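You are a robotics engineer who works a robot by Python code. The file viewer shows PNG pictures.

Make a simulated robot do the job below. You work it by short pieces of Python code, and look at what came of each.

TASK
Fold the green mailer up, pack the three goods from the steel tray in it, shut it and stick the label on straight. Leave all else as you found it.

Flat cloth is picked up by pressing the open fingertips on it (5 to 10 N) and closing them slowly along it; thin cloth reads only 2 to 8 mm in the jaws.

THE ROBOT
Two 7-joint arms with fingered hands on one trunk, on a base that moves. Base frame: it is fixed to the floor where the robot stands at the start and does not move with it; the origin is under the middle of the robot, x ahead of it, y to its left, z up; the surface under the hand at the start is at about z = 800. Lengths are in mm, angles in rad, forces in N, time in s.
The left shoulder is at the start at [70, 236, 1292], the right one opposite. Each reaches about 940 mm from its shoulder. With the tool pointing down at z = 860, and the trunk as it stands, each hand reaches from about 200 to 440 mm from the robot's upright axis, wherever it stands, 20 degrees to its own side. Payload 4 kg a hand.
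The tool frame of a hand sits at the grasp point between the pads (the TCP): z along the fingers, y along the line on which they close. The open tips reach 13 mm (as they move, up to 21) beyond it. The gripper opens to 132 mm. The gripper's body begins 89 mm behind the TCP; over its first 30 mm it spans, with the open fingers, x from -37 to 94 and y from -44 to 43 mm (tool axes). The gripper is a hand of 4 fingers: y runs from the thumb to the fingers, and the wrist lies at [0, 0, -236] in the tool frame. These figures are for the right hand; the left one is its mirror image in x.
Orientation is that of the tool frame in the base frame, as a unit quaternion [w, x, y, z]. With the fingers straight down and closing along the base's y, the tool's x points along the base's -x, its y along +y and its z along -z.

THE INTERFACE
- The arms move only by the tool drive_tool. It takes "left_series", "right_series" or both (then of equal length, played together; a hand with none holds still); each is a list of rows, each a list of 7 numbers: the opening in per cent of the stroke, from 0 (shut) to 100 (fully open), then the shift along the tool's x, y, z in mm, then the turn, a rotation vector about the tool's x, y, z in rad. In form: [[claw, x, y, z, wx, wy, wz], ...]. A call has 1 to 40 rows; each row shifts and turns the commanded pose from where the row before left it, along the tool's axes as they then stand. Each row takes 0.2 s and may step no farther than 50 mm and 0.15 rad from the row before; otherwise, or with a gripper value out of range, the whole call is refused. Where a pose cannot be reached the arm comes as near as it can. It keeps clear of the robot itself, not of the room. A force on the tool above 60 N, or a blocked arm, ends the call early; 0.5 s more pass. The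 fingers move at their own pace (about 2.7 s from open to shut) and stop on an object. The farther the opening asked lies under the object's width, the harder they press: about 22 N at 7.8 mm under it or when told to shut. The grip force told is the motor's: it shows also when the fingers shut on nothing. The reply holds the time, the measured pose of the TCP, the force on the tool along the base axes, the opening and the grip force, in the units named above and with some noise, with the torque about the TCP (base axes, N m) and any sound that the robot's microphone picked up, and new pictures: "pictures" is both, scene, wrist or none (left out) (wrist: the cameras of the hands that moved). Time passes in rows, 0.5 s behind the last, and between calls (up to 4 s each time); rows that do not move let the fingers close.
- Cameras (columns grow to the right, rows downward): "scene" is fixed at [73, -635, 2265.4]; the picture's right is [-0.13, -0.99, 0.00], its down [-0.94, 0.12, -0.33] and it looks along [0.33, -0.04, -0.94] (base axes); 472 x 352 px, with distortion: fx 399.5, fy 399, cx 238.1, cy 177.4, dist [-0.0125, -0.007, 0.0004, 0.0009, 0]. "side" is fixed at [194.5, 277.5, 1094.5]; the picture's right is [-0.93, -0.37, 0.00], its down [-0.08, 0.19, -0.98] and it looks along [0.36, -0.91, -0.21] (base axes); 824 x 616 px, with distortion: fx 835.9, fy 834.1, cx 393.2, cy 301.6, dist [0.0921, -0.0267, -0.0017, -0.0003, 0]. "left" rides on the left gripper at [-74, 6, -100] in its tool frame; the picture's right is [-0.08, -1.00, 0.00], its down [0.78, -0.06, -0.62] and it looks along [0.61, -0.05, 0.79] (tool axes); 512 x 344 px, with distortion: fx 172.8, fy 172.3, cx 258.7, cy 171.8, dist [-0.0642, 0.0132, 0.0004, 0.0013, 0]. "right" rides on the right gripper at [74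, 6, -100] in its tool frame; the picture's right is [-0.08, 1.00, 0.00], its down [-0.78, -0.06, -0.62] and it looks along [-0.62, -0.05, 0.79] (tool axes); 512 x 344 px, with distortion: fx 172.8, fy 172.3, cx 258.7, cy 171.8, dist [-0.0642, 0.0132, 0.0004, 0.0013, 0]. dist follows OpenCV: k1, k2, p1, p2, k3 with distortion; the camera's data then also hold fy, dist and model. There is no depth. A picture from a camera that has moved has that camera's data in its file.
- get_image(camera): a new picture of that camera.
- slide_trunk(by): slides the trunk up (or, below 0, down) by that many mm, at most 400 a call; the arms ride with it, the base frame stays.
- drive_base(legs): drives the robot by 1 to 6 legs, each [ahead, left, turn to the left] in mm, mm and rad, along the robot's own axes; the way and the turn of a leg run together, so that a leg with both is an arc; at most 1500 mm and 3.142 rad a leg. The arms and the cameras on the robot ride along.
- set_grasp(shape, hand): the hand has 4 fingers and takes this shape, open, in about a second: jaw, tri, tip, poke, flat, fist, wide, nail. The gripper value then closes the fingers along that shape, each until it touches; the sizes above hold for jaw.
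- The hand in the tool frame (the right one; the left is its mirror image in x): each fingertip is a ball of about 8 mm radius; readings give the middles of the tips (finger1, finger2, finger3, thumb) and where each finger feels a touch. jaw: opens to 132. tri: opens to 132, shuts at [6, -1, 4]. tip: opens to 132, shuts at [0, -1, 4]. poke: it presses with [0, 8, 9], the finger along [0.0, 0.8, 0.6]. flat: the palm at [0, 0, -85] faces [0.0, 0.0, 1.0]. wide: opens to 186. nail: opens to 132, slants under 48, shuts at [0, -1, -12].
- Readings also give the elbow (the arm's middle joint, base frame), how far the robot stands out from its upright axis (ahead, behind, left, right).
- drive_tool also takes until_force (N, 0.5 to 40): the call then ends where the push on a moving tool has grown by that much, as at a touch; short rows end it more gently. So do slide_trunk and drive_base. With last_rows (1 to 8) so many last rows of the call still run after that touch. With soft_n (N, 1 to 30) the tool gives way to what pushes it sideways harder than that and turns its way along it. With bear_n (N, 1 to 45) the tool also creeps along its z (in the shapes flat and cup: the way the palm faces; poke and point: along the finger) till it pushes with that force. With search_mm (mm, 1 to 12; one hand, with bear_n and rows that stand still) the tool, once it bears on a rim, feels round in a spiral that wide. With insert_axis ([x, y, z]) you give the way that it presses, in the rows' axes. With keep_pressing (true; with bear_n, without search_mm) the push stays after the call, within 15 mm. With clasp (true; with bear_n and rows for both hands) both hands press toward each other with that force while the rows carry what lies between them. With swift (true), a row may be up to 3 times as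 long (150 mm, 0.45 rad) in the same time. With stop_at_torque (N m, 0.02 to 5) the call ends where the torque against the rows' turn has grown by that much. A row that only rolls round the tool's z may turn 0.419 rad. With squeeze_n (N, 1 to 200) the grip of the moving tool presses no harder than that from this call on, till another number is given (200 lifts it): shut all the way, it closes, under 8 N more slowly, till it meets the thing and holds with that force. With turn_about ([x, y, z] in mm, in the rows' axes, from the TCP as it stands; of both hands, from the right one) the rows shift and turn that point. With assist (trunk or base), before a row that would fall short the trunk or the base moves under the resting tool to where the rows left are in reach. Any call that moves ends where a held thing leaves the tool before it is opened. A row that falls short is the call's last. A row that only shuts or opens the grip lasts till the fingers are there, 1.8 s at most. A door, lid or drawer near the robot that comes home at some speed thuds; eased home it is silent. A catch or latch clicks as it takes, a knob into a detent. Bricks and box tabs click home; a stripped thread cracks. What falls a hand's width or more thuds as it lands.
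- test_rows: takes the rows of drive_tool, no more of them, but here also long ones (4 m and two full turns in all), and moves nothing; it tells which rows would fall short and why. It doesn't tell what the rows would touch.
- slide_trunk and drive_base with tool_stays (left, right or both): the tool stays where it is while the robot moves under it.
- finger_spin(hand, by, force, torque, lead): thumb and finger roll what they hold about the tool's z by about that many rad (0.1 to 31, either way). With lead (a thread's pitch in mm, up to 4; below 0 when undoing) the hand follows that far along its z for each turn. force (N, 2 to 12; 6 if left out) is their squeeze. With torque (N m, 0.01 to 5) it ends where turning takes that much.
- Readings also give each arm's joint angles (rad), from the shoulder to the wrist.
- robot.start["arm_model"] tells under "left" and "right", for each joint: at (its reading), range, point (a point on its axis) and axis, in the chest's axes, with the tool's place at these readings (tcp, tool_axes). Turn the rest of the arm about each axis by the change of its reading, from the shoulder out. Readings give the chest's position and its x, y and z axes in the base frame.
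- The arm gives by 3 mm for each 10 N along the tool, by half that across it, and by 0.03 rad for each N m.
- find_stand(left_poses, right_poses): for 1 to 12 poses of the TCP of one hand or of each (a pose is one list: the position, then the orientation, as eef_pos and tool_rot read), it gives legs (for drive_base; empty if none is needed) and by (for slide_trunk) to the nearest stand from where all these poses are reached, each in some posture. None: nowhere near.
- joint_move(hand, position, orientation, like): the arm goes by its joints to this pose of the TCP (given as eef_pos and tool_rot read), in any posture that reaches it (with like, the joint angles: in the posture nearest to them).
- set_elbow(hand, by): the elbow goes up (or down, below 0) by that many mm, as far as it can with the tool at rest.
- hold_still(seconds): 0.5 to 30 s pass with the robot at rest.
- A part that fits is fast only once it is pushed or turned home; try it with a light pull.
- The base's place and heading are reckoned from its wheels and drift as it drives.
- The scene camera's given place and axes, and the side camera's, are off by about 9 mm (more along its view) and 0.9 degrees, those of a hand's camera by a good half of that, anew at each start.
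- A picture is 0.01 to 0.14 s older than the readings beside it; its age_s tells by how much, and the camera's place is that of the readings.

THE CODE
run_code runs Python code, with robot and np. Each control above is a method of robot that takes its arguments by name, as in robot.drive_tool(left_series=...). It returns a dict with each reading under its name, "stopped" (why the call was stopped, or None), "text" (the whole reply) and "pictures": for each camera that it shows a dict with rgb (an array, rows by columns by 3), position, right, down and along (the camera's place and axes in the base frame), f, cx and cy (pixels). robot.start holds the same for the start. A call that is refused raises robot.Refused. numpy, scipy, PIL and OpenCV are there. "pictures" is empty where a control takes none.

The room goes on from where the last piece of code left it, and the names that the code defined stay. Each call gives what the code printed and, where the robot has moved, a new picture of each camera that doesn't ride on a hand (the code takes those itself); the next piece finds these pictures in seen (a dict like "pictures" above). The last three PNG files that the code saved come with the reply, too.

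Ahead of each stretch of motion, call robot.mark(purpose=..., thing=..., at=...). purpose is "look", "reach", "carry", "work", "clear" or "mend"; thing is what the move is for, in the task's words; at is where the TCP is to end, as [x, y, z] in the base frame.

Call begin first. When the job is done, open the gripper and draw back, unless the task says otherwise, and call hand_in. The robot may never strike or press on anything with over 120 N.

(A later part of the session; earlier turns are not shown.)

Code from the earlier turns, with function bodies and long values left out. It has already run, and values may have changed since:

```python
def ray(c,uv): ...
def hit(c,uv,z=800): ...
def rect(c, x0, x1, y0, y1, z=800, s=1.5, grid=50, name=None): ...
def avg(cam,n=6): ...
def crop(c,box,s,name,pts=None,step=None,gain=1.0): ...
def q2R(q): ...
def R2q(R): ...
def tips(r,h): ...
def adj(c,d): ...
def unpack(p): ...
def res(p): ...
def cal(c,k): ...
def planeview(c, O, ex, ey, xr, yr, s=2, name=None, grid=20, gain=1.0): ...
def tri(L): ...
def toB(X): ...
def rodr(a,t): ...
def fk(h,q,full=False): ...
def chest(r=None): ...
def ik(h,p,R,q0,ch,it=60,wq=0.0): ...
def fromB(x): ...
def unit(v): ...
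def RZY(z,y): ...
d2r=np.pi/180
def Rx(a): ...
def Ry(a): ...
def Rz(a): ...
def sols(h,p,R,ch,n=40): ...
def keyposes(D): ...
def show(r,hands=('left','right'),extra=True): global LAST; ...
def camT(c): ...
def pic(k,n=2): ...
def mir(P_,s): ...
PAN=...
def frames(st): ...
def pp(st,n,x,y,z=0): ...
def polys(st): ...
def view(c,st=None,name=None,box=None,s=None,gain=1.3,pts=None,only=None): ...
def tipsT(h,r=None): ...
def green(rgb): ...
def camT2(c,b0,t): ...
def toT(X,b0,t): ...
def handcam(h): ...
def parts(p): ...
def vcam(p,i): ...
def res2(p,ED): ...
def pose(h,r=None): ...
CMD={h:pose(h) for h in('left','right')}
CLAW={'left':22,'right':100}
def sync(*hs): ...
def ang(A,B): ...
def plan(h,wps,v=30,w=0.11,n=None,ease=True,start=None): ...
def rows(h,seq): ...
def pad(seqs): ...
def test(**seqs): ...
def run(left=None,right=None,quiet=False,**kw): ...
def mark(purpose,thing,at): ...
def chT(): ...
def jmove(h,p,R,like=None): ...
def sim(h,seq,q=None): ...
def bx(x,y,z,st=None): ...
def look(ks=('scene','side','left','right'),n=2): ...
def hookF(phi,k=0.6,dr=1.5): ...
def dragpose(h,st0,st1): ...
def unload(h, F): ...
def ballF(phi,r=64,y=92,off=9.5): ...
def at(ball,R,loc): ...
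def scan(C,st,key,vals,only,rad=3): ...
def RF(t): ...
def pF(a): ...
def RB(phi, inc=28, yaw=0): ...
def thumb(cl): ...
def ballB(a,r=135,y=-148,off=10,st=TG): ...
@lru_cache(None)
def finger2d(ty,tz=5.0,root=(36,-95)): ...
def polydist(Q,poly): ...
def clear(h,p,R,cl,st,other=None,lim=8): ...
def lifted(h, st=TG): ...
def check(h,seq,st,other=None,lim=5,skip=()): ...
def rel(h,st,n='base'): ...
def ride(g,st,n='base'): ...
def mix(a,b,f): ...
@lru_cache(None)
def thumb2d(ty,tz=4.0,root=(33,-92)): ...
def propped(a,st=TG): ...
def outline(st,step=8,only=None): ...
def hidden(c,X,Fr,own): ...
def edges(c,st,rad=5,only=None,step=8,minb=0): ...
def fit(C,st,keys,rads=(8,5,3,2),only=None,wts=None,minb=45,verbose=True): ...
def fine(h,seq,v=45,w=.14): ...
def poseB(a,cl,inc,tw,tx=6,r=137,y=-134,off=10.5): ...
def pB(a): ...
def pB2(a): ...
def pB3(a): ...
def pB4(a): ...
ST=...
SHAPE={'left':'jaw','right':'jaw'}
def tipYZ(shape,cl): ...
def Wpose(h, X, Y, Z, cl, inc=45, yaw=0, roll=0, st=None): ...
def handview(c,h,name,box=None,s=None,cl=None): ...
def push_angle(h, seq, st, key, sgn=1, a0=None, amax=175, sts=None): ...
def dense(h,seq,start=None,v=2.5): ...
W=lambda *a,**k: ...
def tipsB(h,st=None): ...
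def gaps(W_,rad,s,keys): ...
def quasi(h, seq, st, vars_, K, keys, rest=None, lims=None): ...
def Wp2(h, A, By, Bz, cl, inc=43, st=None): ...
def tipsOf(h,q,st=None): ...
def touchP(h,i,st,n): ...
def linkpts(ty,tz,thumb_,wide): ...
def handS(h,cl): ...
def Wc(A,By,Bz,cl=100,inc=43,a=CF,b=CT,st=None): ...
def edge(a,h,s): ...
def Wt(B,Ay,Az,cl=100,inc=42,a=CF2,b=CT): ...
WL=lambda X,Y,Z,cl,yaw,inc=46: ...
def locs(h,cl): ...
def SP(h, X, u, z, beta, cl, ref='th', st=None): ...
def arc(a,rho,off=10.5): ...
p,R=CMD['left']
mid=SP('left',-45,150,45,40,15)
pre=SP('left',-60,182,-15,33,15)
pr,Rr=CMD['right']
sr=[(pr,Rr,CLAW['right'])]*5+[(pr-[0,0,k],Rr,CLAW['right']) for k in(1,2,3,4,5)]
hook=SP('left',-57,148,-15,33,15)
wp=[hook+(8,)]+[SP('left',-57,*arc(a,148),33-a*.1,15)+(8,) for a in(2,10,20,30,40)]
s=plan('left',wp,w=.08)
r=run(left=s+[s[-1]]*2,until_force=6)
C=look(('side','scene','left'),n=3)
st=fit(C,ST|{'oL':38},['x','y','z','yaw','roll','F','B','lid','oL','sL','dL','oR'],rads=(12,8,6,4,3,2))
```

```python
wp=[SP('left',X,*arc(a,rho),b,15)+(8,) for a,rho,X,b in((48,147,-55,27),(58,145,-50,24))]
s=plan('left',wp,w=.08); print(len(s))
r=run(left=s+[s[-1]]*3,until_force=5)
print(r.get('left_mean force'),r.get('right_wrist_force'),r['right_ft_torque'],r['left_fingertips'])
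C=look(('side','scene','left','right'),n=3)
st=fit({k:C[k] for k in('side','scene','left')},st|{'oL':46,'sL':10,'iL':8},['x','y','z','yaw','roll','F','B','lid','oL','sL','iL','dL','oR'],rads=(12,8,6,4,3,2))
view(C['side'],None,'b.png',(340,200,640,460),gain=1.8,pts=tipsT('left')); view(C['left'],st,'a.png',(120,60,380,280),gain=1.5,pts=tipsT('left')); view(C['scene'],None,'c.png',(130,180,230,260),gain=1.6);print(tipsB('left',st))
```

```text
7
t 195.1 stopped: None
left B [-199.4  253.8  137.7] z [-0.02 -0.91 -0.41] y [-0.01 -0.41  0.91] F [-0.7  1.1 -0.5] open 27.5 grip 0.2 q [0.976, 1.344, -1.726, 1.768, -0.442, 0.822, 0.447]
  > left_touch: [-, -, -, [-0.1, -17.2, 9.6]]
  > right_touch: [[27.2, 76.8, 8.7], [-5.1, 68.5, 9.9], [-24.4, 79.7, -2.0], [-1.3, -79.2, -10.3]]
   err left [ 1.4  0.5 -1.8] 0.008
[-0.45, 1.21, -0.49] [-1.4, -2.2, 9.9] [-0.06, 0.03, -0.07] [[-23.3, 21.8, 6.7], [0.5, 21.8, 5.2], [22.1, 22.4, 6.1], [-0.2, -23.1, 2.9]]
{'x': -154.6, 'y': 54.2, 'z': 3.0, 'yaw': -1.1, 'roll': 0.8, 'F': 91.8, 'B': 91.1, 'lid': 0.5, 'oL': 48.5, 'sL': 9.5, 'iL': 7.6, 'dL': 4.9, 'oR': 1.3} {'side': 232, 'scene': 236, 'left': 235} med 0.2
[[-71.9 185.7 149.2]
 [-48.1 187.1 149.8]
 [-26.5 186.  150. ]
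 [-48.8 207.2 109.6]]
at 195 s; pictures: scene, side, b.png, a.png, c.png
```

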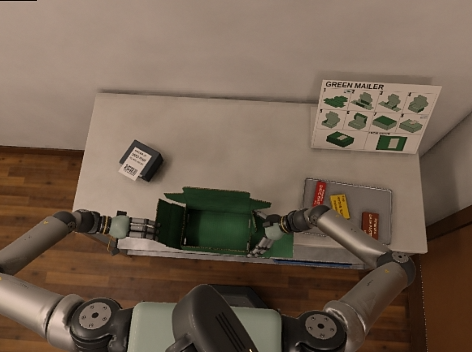

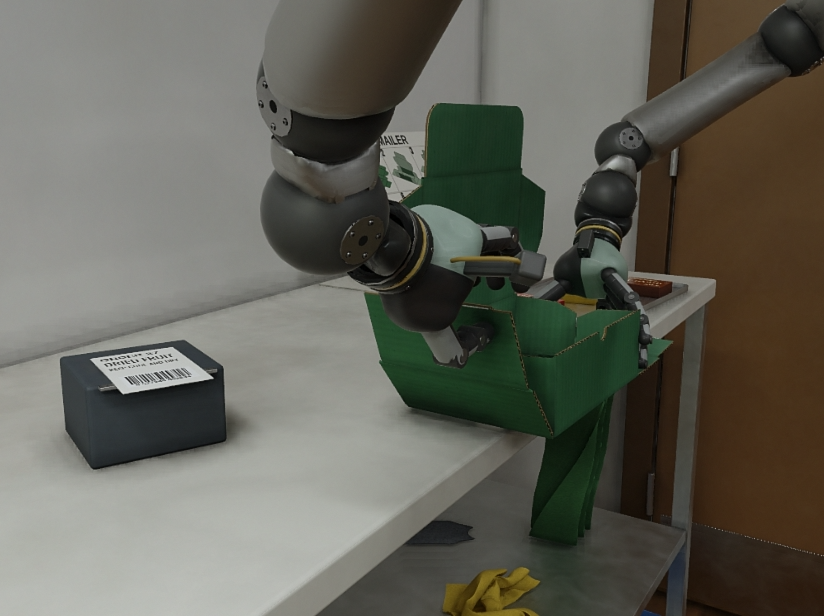

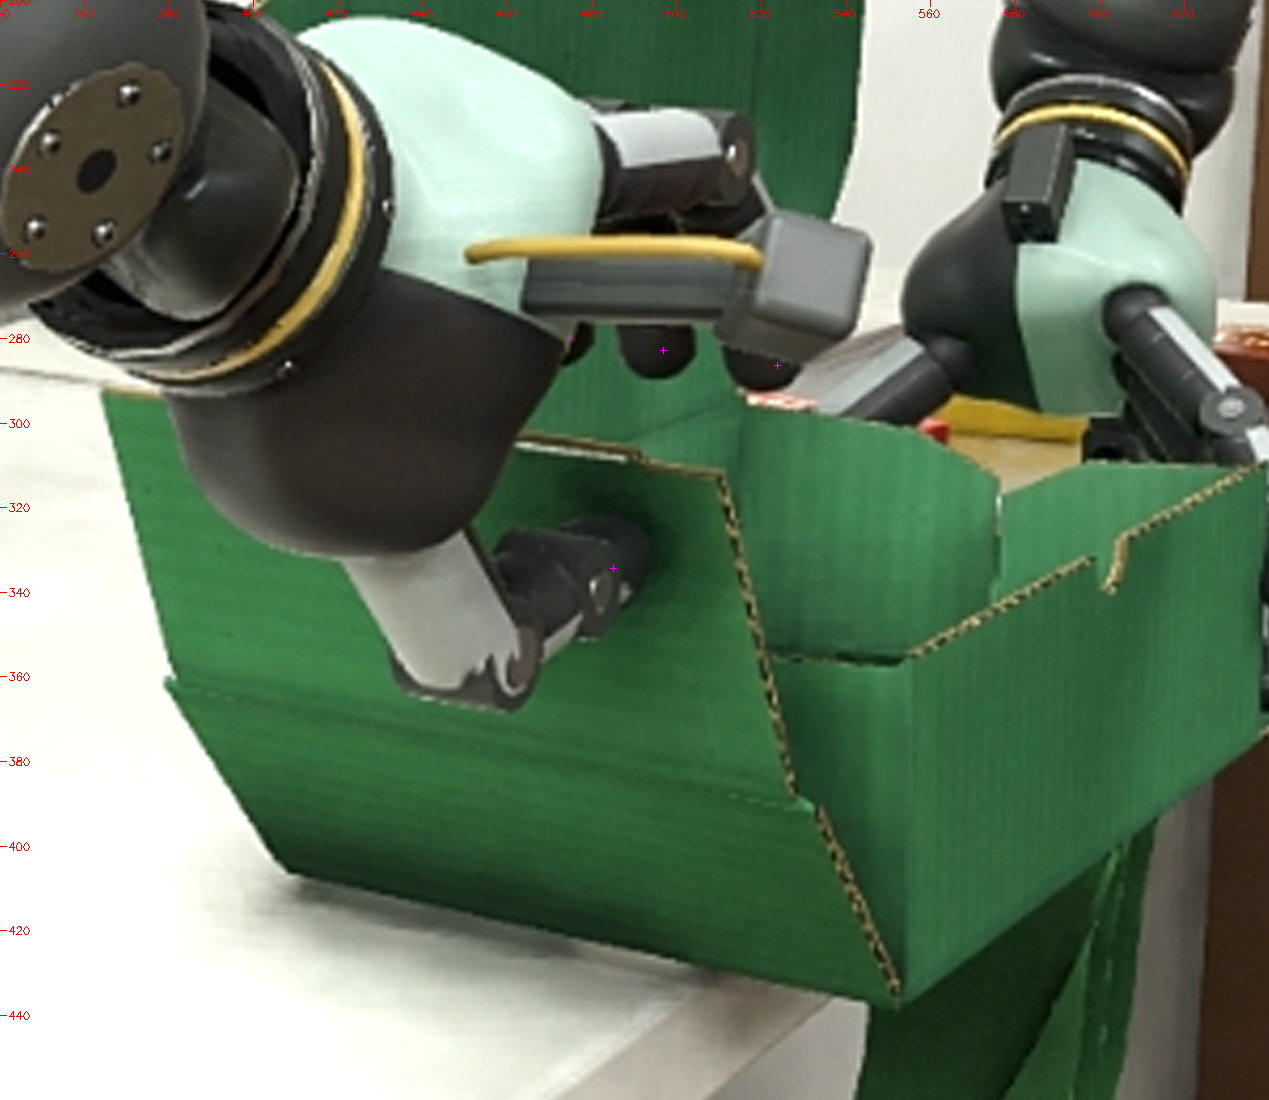

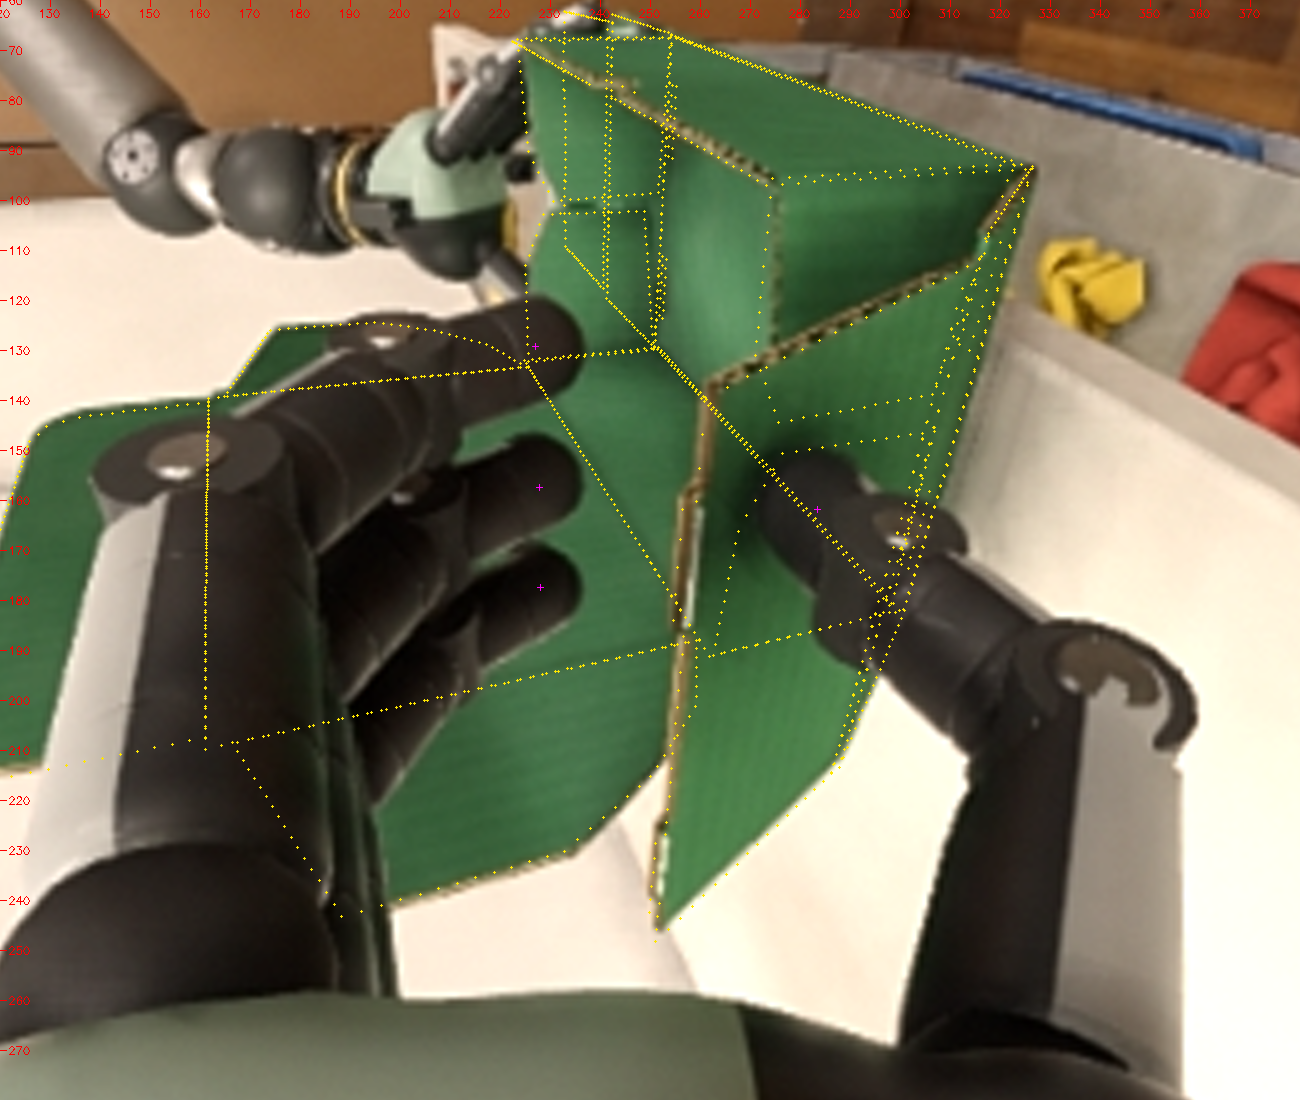

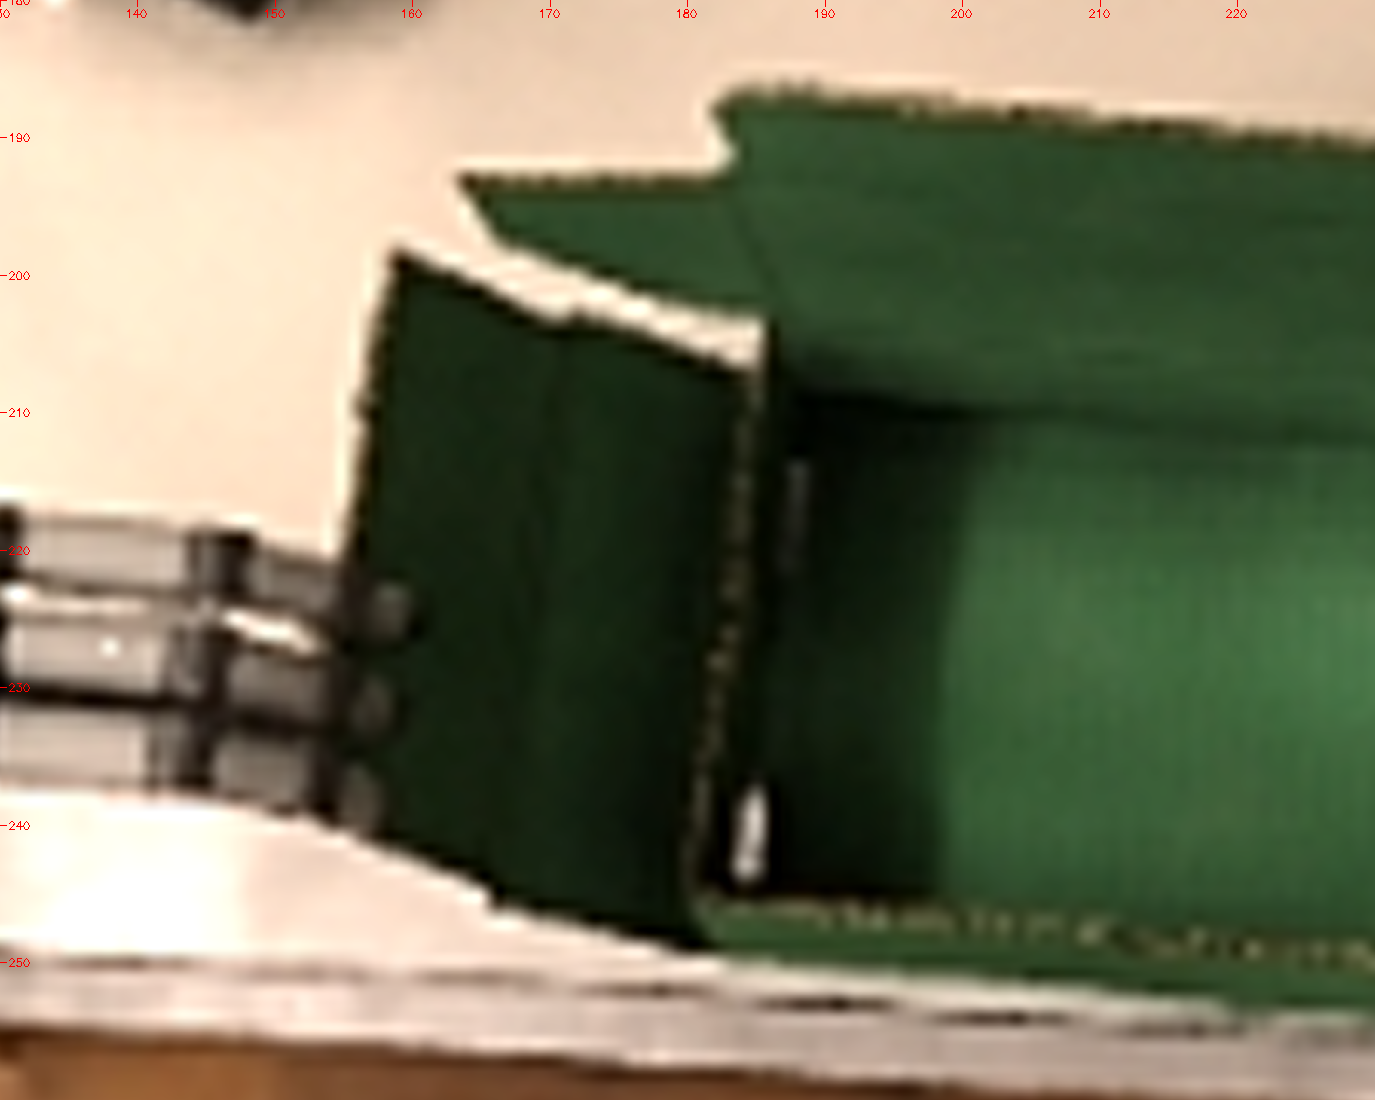

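```python
ST.update({k:st[k] for k in('x','y','yaw','F','B','lid')}); ST['y']=53
wp=[SP('left',X,*arc(a,rho),b,15)+(8,) for a,rho,X,b in((68,145,-28,22),(78,145,-5,20))]
s=plan('left',wp,w=.08); print(len(s))
r=run(left=s+[s[-1]]*3,until_force=2.5)
print(r.get('left_mean force'),r.get('right_wrist_force'),r['right_ft_torque'],r['left_fingertips'])
C=look(('side','scene','left','right'),n=3)
st=fit({k:C[k] for k in('side','scene','left')},st|{'oL':68,'sL':10,'iL':8,'dL':2},['x','y','z','yaw','roll','F','B','lid','oL','sL','iL','dL','oR'],rads=(12,8,6,4,3,2))
view(C['side'],None,'b.png',(340,180,640,460),gain=1.8,pts=tipsT('left')); view(C['left'],st,'a.png',(120,60,380,280),gain=1.5,pts=tipsT('left')); view(C['scene'],None,'c.png',(130,180,230,260),gain=1.6);print(tipsB('left',st))
```

```text
10
t 198.5 stopped: None
left B [-156.9  210.2  161.8] z [-0.02 -0.94 -0.34] y [-0.   -0.34  0.94] F [-0.3  1.2 -0.2] open 28.5 grip 0.1 q [0.979, 1.241, -1.655, 1.731, -0.408, 0.838, 0.56]
  > left_touch: [-, -, -, [0.4, -23.0, 12.8]]
  > right_touch: [[27.8, 76.6, 8.0], [-4.4, 69.7, 10.6], [-24.0, 79.6, -1.8], [-0.3, -78.5, -10.6]]
   err left [-0.4 -1.5 -0.3] 0.006
[-0.1, 1.21, -0.24] [-2.1, -1.0, 9.2] [-0.09, 0.05, -0.09] [[-23.3, 21.8, 6.7], [0.5, 21.8, 5.2], [22.1, 22.4, 6.1], [0.3, -23.7, 3.2]]
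{'x': -154.3, 'y': 54.7, 'z': 2.0, 'yaw': -1.1, 'roll': 0.4, 'F': 91.7, 'B': 91.9, 'lid': -0.4, 'oL': 68.5, 'sL': -38.0, 'iL': 67.4, 'dL': -1.4, 'oR': 0.9} {'side': 249, 'scene': 269, 'left': 213} med 0.27
[[-28.9 142.8 177.2]
 [ -5.  144.2 177.6]
 [ 16.6 143.1 177.8]
 [ -5.4 161.5 135.5]]
at 199 s; pictures: scene, side, b.png, a.png, c.png
```

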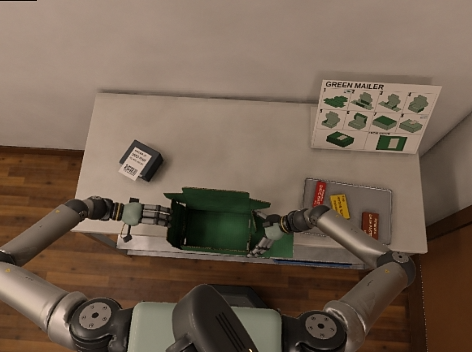

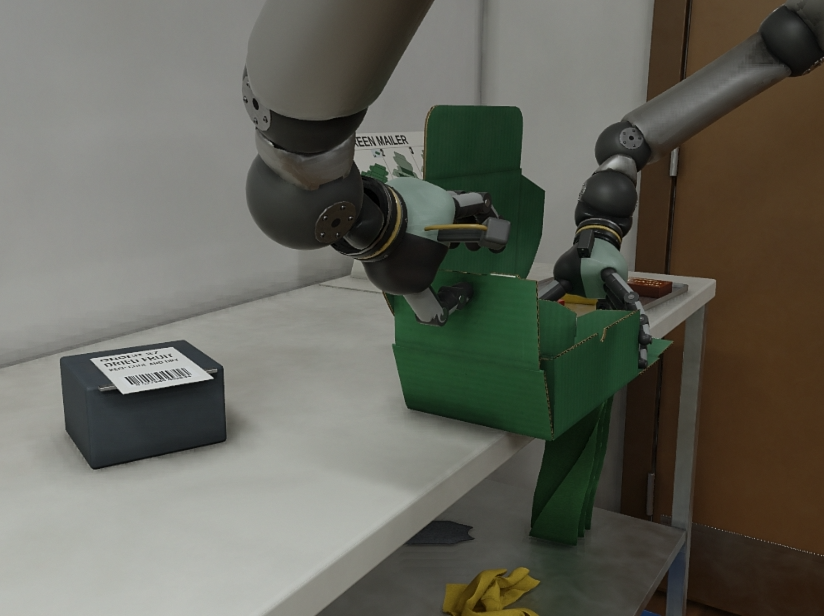

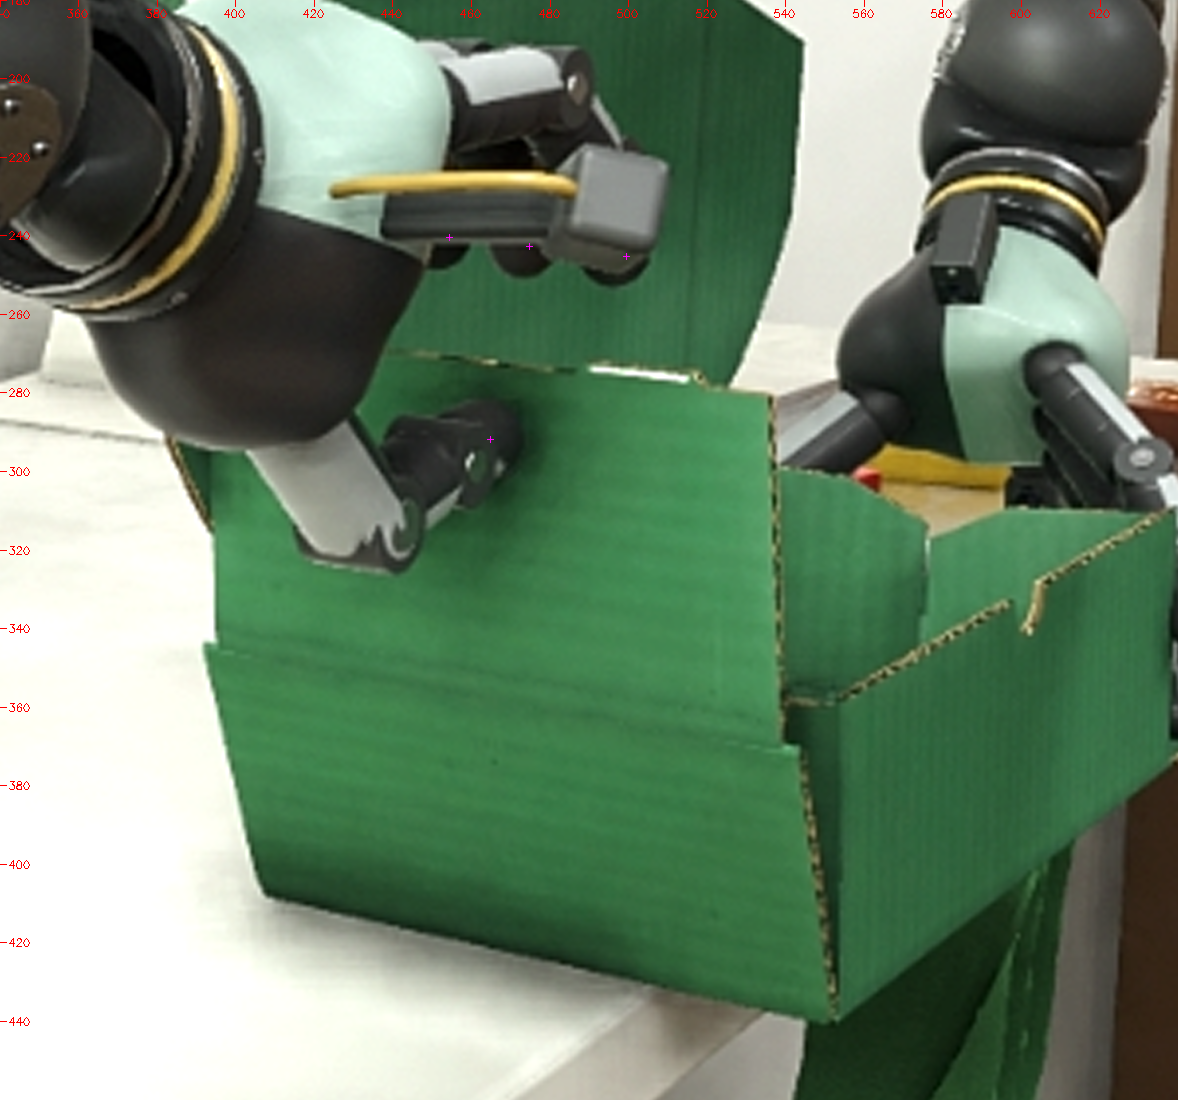

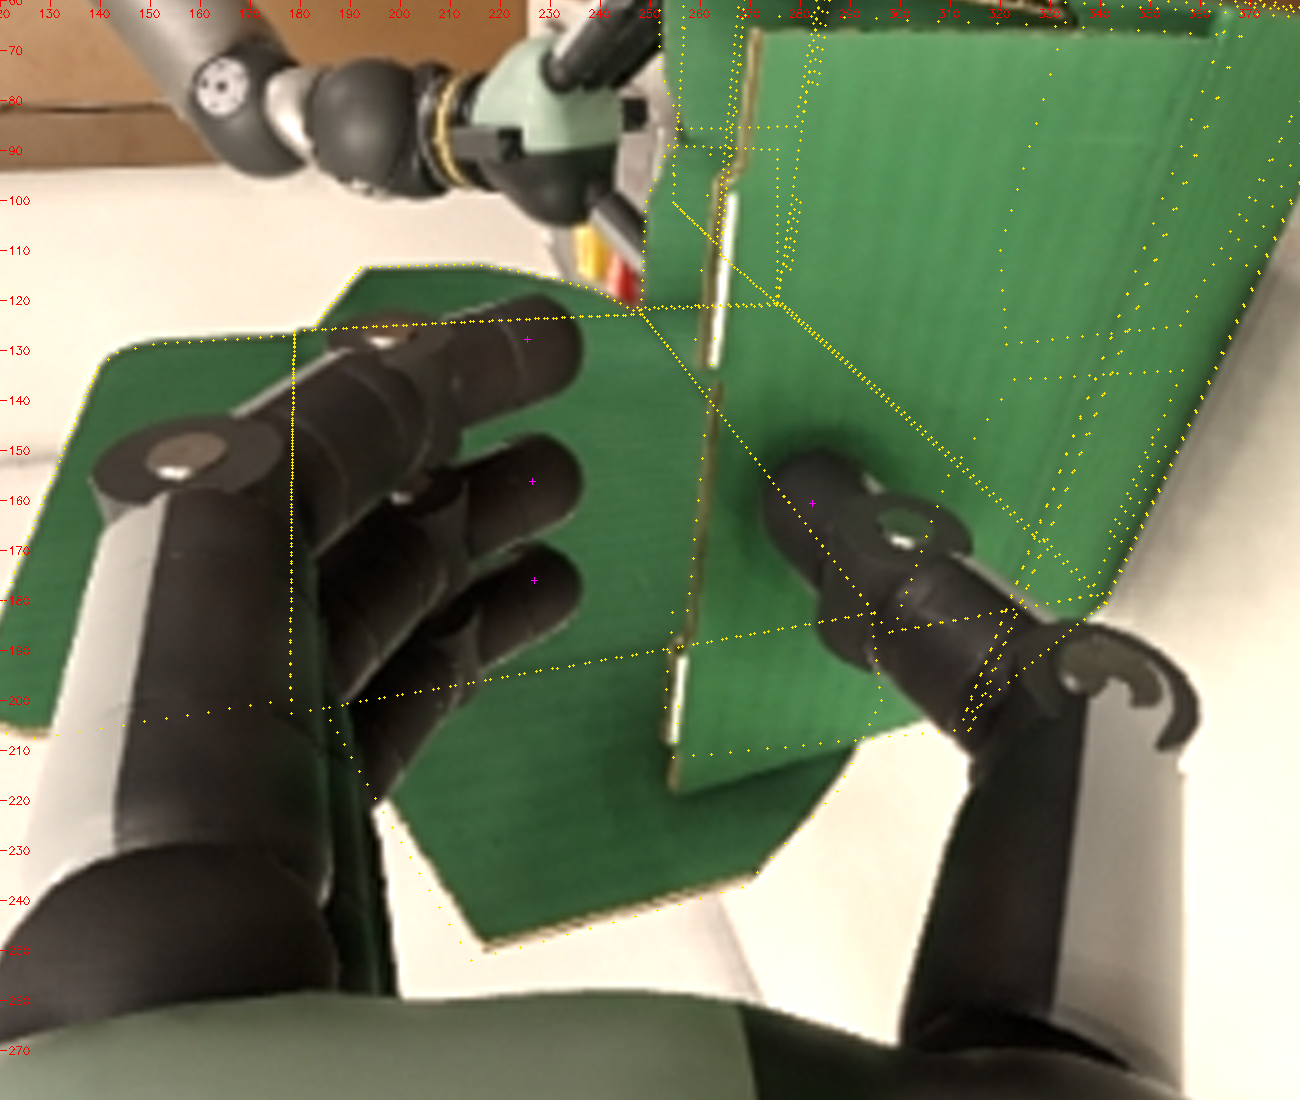

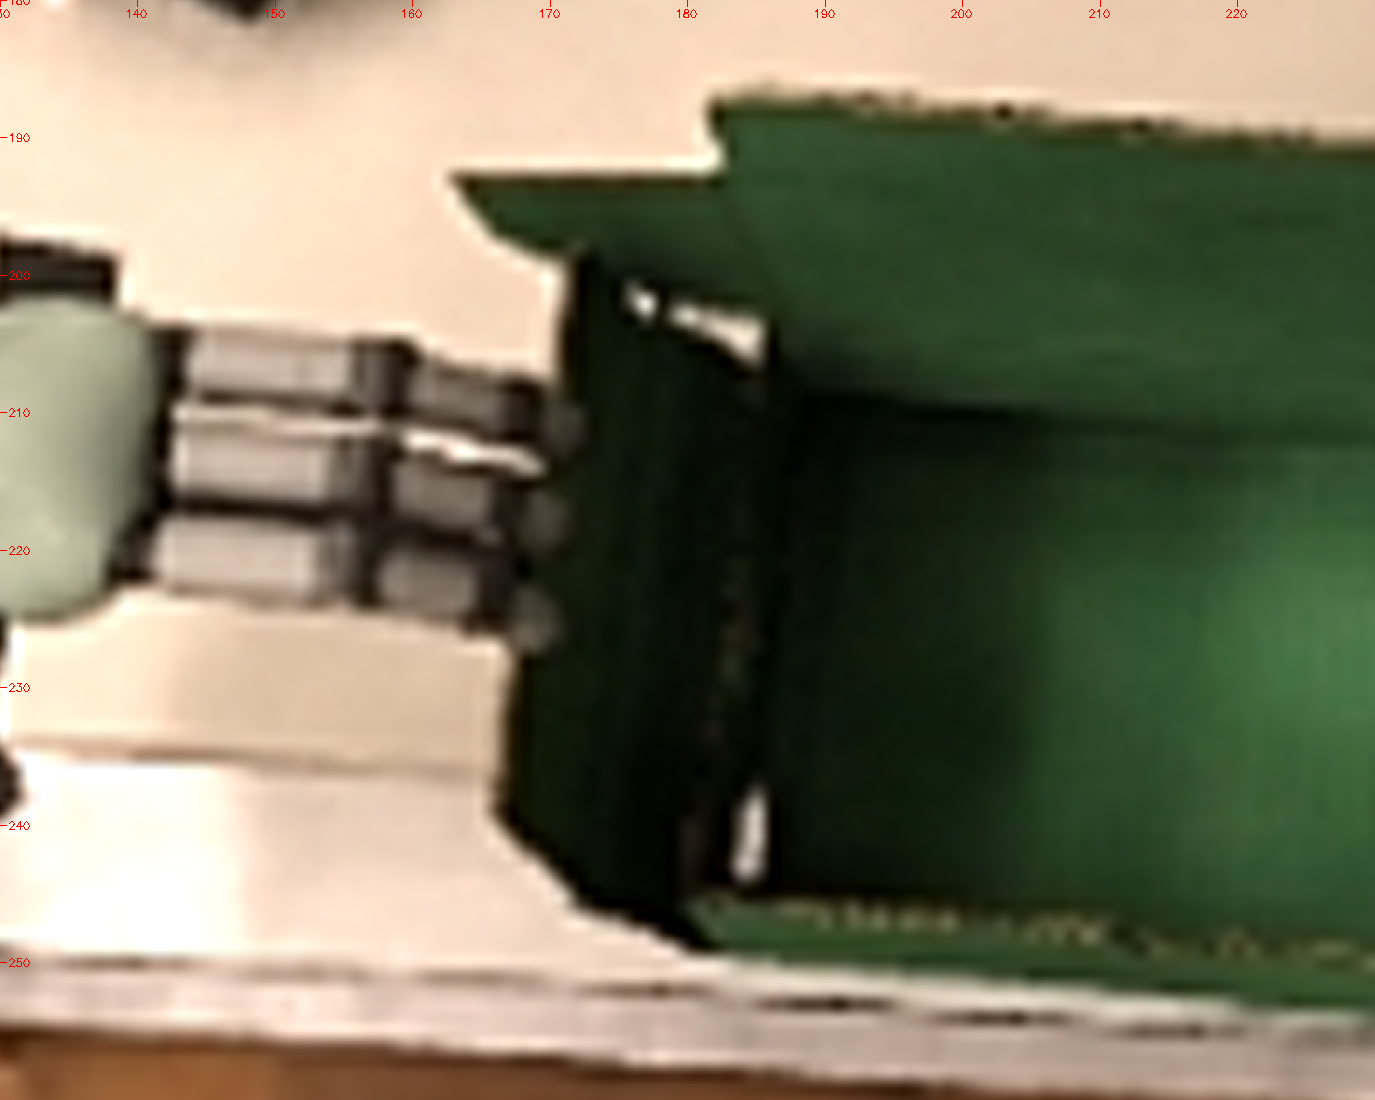

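```python
def frames(st):
    Fr={}
    for n,(par,hp,ax,poly) in PAN.items():
        if par is None:
            R=Rz(st.get('yaw',0))@Ry(st.get('pitch',0))@Rx(st.get('roll',0)); Fr[n]=(R,np.array([st.get('x',0),st.get('y',0),st.get('z',0)],float)); continue
        a=st.get(n,0)+(st.get('r'+n[1],0)/2 if n in('sL','iL','sR','iR') else 0)
        R,t=Fr[par]; Rh=rodr(np.array(ax,float),a*d2r); p=np.array([hp[0],hp[1],-1.0])
        Fr[n]=(R@Rh,t+R@(p-Rh@p))
    return Fr
st=fit({k:C[k] for k in('side','scene','left')},st|{'oL':68,'sL':0,'iL':0,'rL':20,'dL':1},['x','y','z','yaw','roll','F','B','lid','oL','rL','dL','oR'],rads=(8,6,4,3,2))
ST.update({k:st[k] for k in('x','y','yaw','F','B','lid','dL')})
def onInner(o,r,rho,off):
    # point beside the inner wall: outer wall angle o, roll r, rho from the second crease
    d=lambda a:np.array([np.cos(a*d2r),np.sin(a*d2r)]); a=o+r
    return np.array([0,-1.])+77.5*d(o)+7*d(o+r/2)+rho*d(a)+off*d(a-90)
def FT(h,X,f,t):
    v=np.array(f)-np.array(t); D=np.linalg.norm(v); b=np.degrees(np.arctan2(-v[0],v[1]))
    return SP(h,X,f[0],f[1],b,(D-17.5)/1.867,'f')
h='left'
A_=[(SP(h,-3,*onInner(80,20,61,10.5),20,15),80,20),(SP(h,-2,*onInner(90,22,61,10.5),21,15),90,22),(SP(h,-2,*onInner(90,38,61,10.5),28,15),90,38),
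    (SP(h,-2,*onInner(90,40,35,10.5),33,15),90,40),(SP(h,-2,*onInner(90,40,60,9),36,15,'f'),90,40),
    (FT(h,-2,onInner(90,55,58,9),(13,76)),90,55),(FT(h,-2,onInner(90,72,57,9),(13,60)),90,72),(FT(h,-2,onInner(89,92,55,9),(13,55)),89,92),
    (FT(h,-2,onInner(89,110,52,9),(12.5,52)),89,110),(FT(h,-2,onInner(89,130,50,9),(12.5,48)),89,130),(FT(h,-2,onInner(89,150,48,9),(12,42)),89,150),(FT(h,-2,onInner(90,165,47,9),(11.5,36)),90,165)]
for q,o,r_ in A_:
    b=np.degrees(np.arcsin(-q[1][2,2])); print(o,r_,'beta',round(b),'cl',round(q[2]),tipsOf(h,q)['f2tip'],tipsOf(h,q)['thtip'],clear(h,*q,ST|{'oL':o,'rL':r_},lim=5))
print(sim(h,plan(h,[a[0] for a in A_]))[::5].round(2))
```

```text
{'x': -154.0, 'y': 54.2, 'z': 1.9, 'yaw': -1.1, 'roll': 0.3, 'F': 91.6, 'B': 91.9, 'lid': -0.4, 'oL': 69.3, 'rL': 15.4, 'dL': -1.1, 'oR': 0.9} {'side': 255, 'scene': 222, 'left': 219} med 0.23
80 20 beta 20 cl 15 [-3.0, 119.0, 187.0] [-3.0, 136.0, 145.0] {'thtip-iL': 0.4}
90 22 beta 21 cl 15 [-2.0, 91.0, 186.0] [-2.0, 108.0, 144.0] {'thtip-iL': 0.5, 'thd-iL': 4.7}
90 38 beta 28 cl 15 [-2.0, 69.0, 177.0] [-2.0, 91.0, 138.0] {'thtip-iL': 0.6, 'thd-iL': 4.3}
90 40 beta 33 cl 15 [-2.0, 80.0, 154.0] [-2.0, 105.0, 117.0] {'thtip-iL': 0.6, 'thd-iL': 4.4}
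90 40 beta 36 cl 15 [-2.0, 88.0, 135.0] [-2.0, 116.0, 99.0] {'f1tip-iL': -0.0, 'f1d-iL': 3.0, 'f2tip-iL': -0.0, 'f2d-iL': 3.0, 'f3tip-iL': -0.0, 'f3d-iL': 3.0, 'thtip-iL': -3.1, 'thd-iL': 0.9}
90 55 beta 51 cl 31 [-2.0, 77.0, 123.0] [-2.0, 136.0, 77.0] {'thtip-oL': 3.3, 'thtip-sL': 3.3, 'f1tip-iL': 0.0, 'f1d-iL': 3.4, 'f2tip-iL': 0.0, 'f2d-iL': 3.4, 'f3tip-iL': 0.0, 'f3d-iL': 3.4}
90 72 beta 55 cl 36 [-2.0, 67.0, 109.0] [-2.0, 136.0, 61.0] {'thtip-oL': 3.5, 'f1tip-iL': 0.1, 'f1d-iL': 4.3, 'f2tip-iL': 0.1, 'f2d-iL': 4.3, 'f3tip-iL': 0.1, 'f3d-iL': 4.3}
89 92 beta 64 cl 33 [-2.0, 64.0, 89.0] [-2.0, 135.0, 56.0] {'thtip-oL': 1.8, 'f1tip-iL': -0.1, 'f1d-iL': 4.2, 'f2tip-iL': -0.1, 'f2d-iL': 4.2, 'f3tip-iL': -0.1, 'f3d-iL': 4.2}
89 110 beta 74 cl 29 [-2.0, 66.0, 72.0] [-2.0, 135.0, 53.0] {'thtip-oL': 1.3, 'thd-oL': 4.5, 'f1tip-iL': -0.0, 'f1d-iL': 4.4, 'f2tip-iL': -0.0, 'f2d-iL': 4.4, 'f3tip-iL': -0.0, 'f3d-iL': 4.4}
89 130 beta 83 cl 24 [-2.0, 73.0, 55.0] [-2.0, 135.0, 49.0] {'thtip-oL': 1.2, 'thd-oL': 3.9, 'f1tip-iL': -0.0, 'f1d-iL': 4.5, 'f2tip-iL': -0.0, 'f2d-iL': 4.5, 'f3tip-iL': -0.0, 'f3d-iL': 4.5}
89 150 beta 90 cl 17 [-2.0, 85.0, 42.0] [-2.0, 134.0, 43.0] {'thtip-oL': 0.4, 'thd-oL': 2.9, 'f1tip-iL': -0.2, 'f1d-iL': 4.1, 'f2tip-iL': -0.2, 'f2d-iL': 4.1, 'f3tip-iL': -0.2, 'f3d-iL': 4.1}
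90 165 beta 88 cl 12 [-2.0, 94.0, 34.0] [-2.0, 134.0, 37.0] {'thtip-oL': 1.2, 'thd-oL': 3.8, 'f1tip-iL': 0.3, 'f1d-iL': 4.2, 'f2tip-iL': 0.3, 'f2d-iL': 4.2, 'f3tip-iL': 0.3, 'f3d-iL': 4.2}
[[ 0.97  1.22 -1.64  1.76 -0.39  0.79  0.59  0.    0.  ]
 [ 1.04  1.13 -1.67  1.85 -0.52  0.43  0.62  0.    0.  ]
 [ 1.19  0.91 -1.73  1.95 -0.88 -0.13  0.87  0.01  0.  ]
 [ 1.26  0.59 -1.82  1.85 -1.23 -0.36  1.21  0.    0.  ]]
at 199 s; pictures: none, as the robot has not moved
```

```python
A_[3]=(SP(h,-2,*onInner(90,40,35,10.5),35,15),90,40); A_[4]=(SP(h,-2,*onInner(90,41,59,9),42,15,'f'),90,41)
s=plan('left',[a[0]+(9,) for a in A_[:8]],w=.07); print(len(s))
mark('work','the left side wall of the green mailer',A_[-1][0][0])
if test(left=s):
    r=run(left=s+[s[-1]]*3,until_force=6)
    print(r.get('left_mean force'),r.get('right_wrist_force'),r['right_ft_torque'],r['left_fingertips'])
    C=look(('side','scene','left','right'),n=3)
    st=fit({k:C[k] for k in('side','scene','left')},st|{'oL':89,'rL':92},['x','y','z','yaw','roll','F','B','lid','oL','rL','oR'],rads=(8,6,4,3,2))
    view(C['side'],st,'b.png',(380,220,660,460),gain=1.8,pts=tipsT('left')); view(C['left'],st,'a.png',gain=1.5,pts=tipsT('left')); view(C['right'],None,'c.png',(100,60,420,300),gain=2);print(tipsB('left',st))
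```

```text
24
24 rows: every row is in reach
t 203.6 stopped: stopped in row 15 (left hand): the force on the tool changed by as much as was asked; the commanded pose now lies on the row's line, as far along as the tool got
left B [-153.4  149.6  136.1] z [-0.02 -0.8  -0.61] y [-0.01 -0.61  0.8 ] F [0.  0.8 3.4] open 29.6 grip 0.1 q [1.094, 1.145, -1.686, 1.913, -0.546, 0.382, 0.667]
  > left_touch: [[-27.1, 24.0, 14.9], [0.2, 21.0, 12.5], [27.0, 21.1, 14.3], [2.1, -30.6, 15.1]]
  > right_touch: [[28.9, 79.3, 8.6], [-5.0, 68.0, 10.6], [-23.3, 79.3, -1.3], [-0.8, -79.4, -9.6]]
  > stopped in row 15 (left hand): the force on the tool changed by as much as was asked; the commanded pose now lies on the row's line, as far along as the tool got
   err left [ 0.6 -5.7 59.1] 0.471
None [-1.4, -0.5, 2.4] [-0.06, 0.02, -0.02] [[-22.8, 25.3, 6.2], [0.5, 21.8, 5.2], [22.9, 22.0, 5.0], [-0.5, -26.5, 5.5]]
{'x': -154.0, 'y': 52.5, 'z': 1.6, 'yaw': -1.2, 'roll': 0.0, 'F': 91.3, 'B': 89.0, 'lid': 2.4, 'oL': 88.7, 'rL': 102.3, 'oR': 0.3} {'side': 250, 'scene': 221, 'left': 136} med 0.38
[[-24.2  76.8 150.9]
 [ -0.9  79.7 148.7]
 [ 21.5  79.7 149. ]
 [ -1.9 108.8 110.1]]
at 204 s; pictures: scene, side, b.png, a.png, c.png
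```

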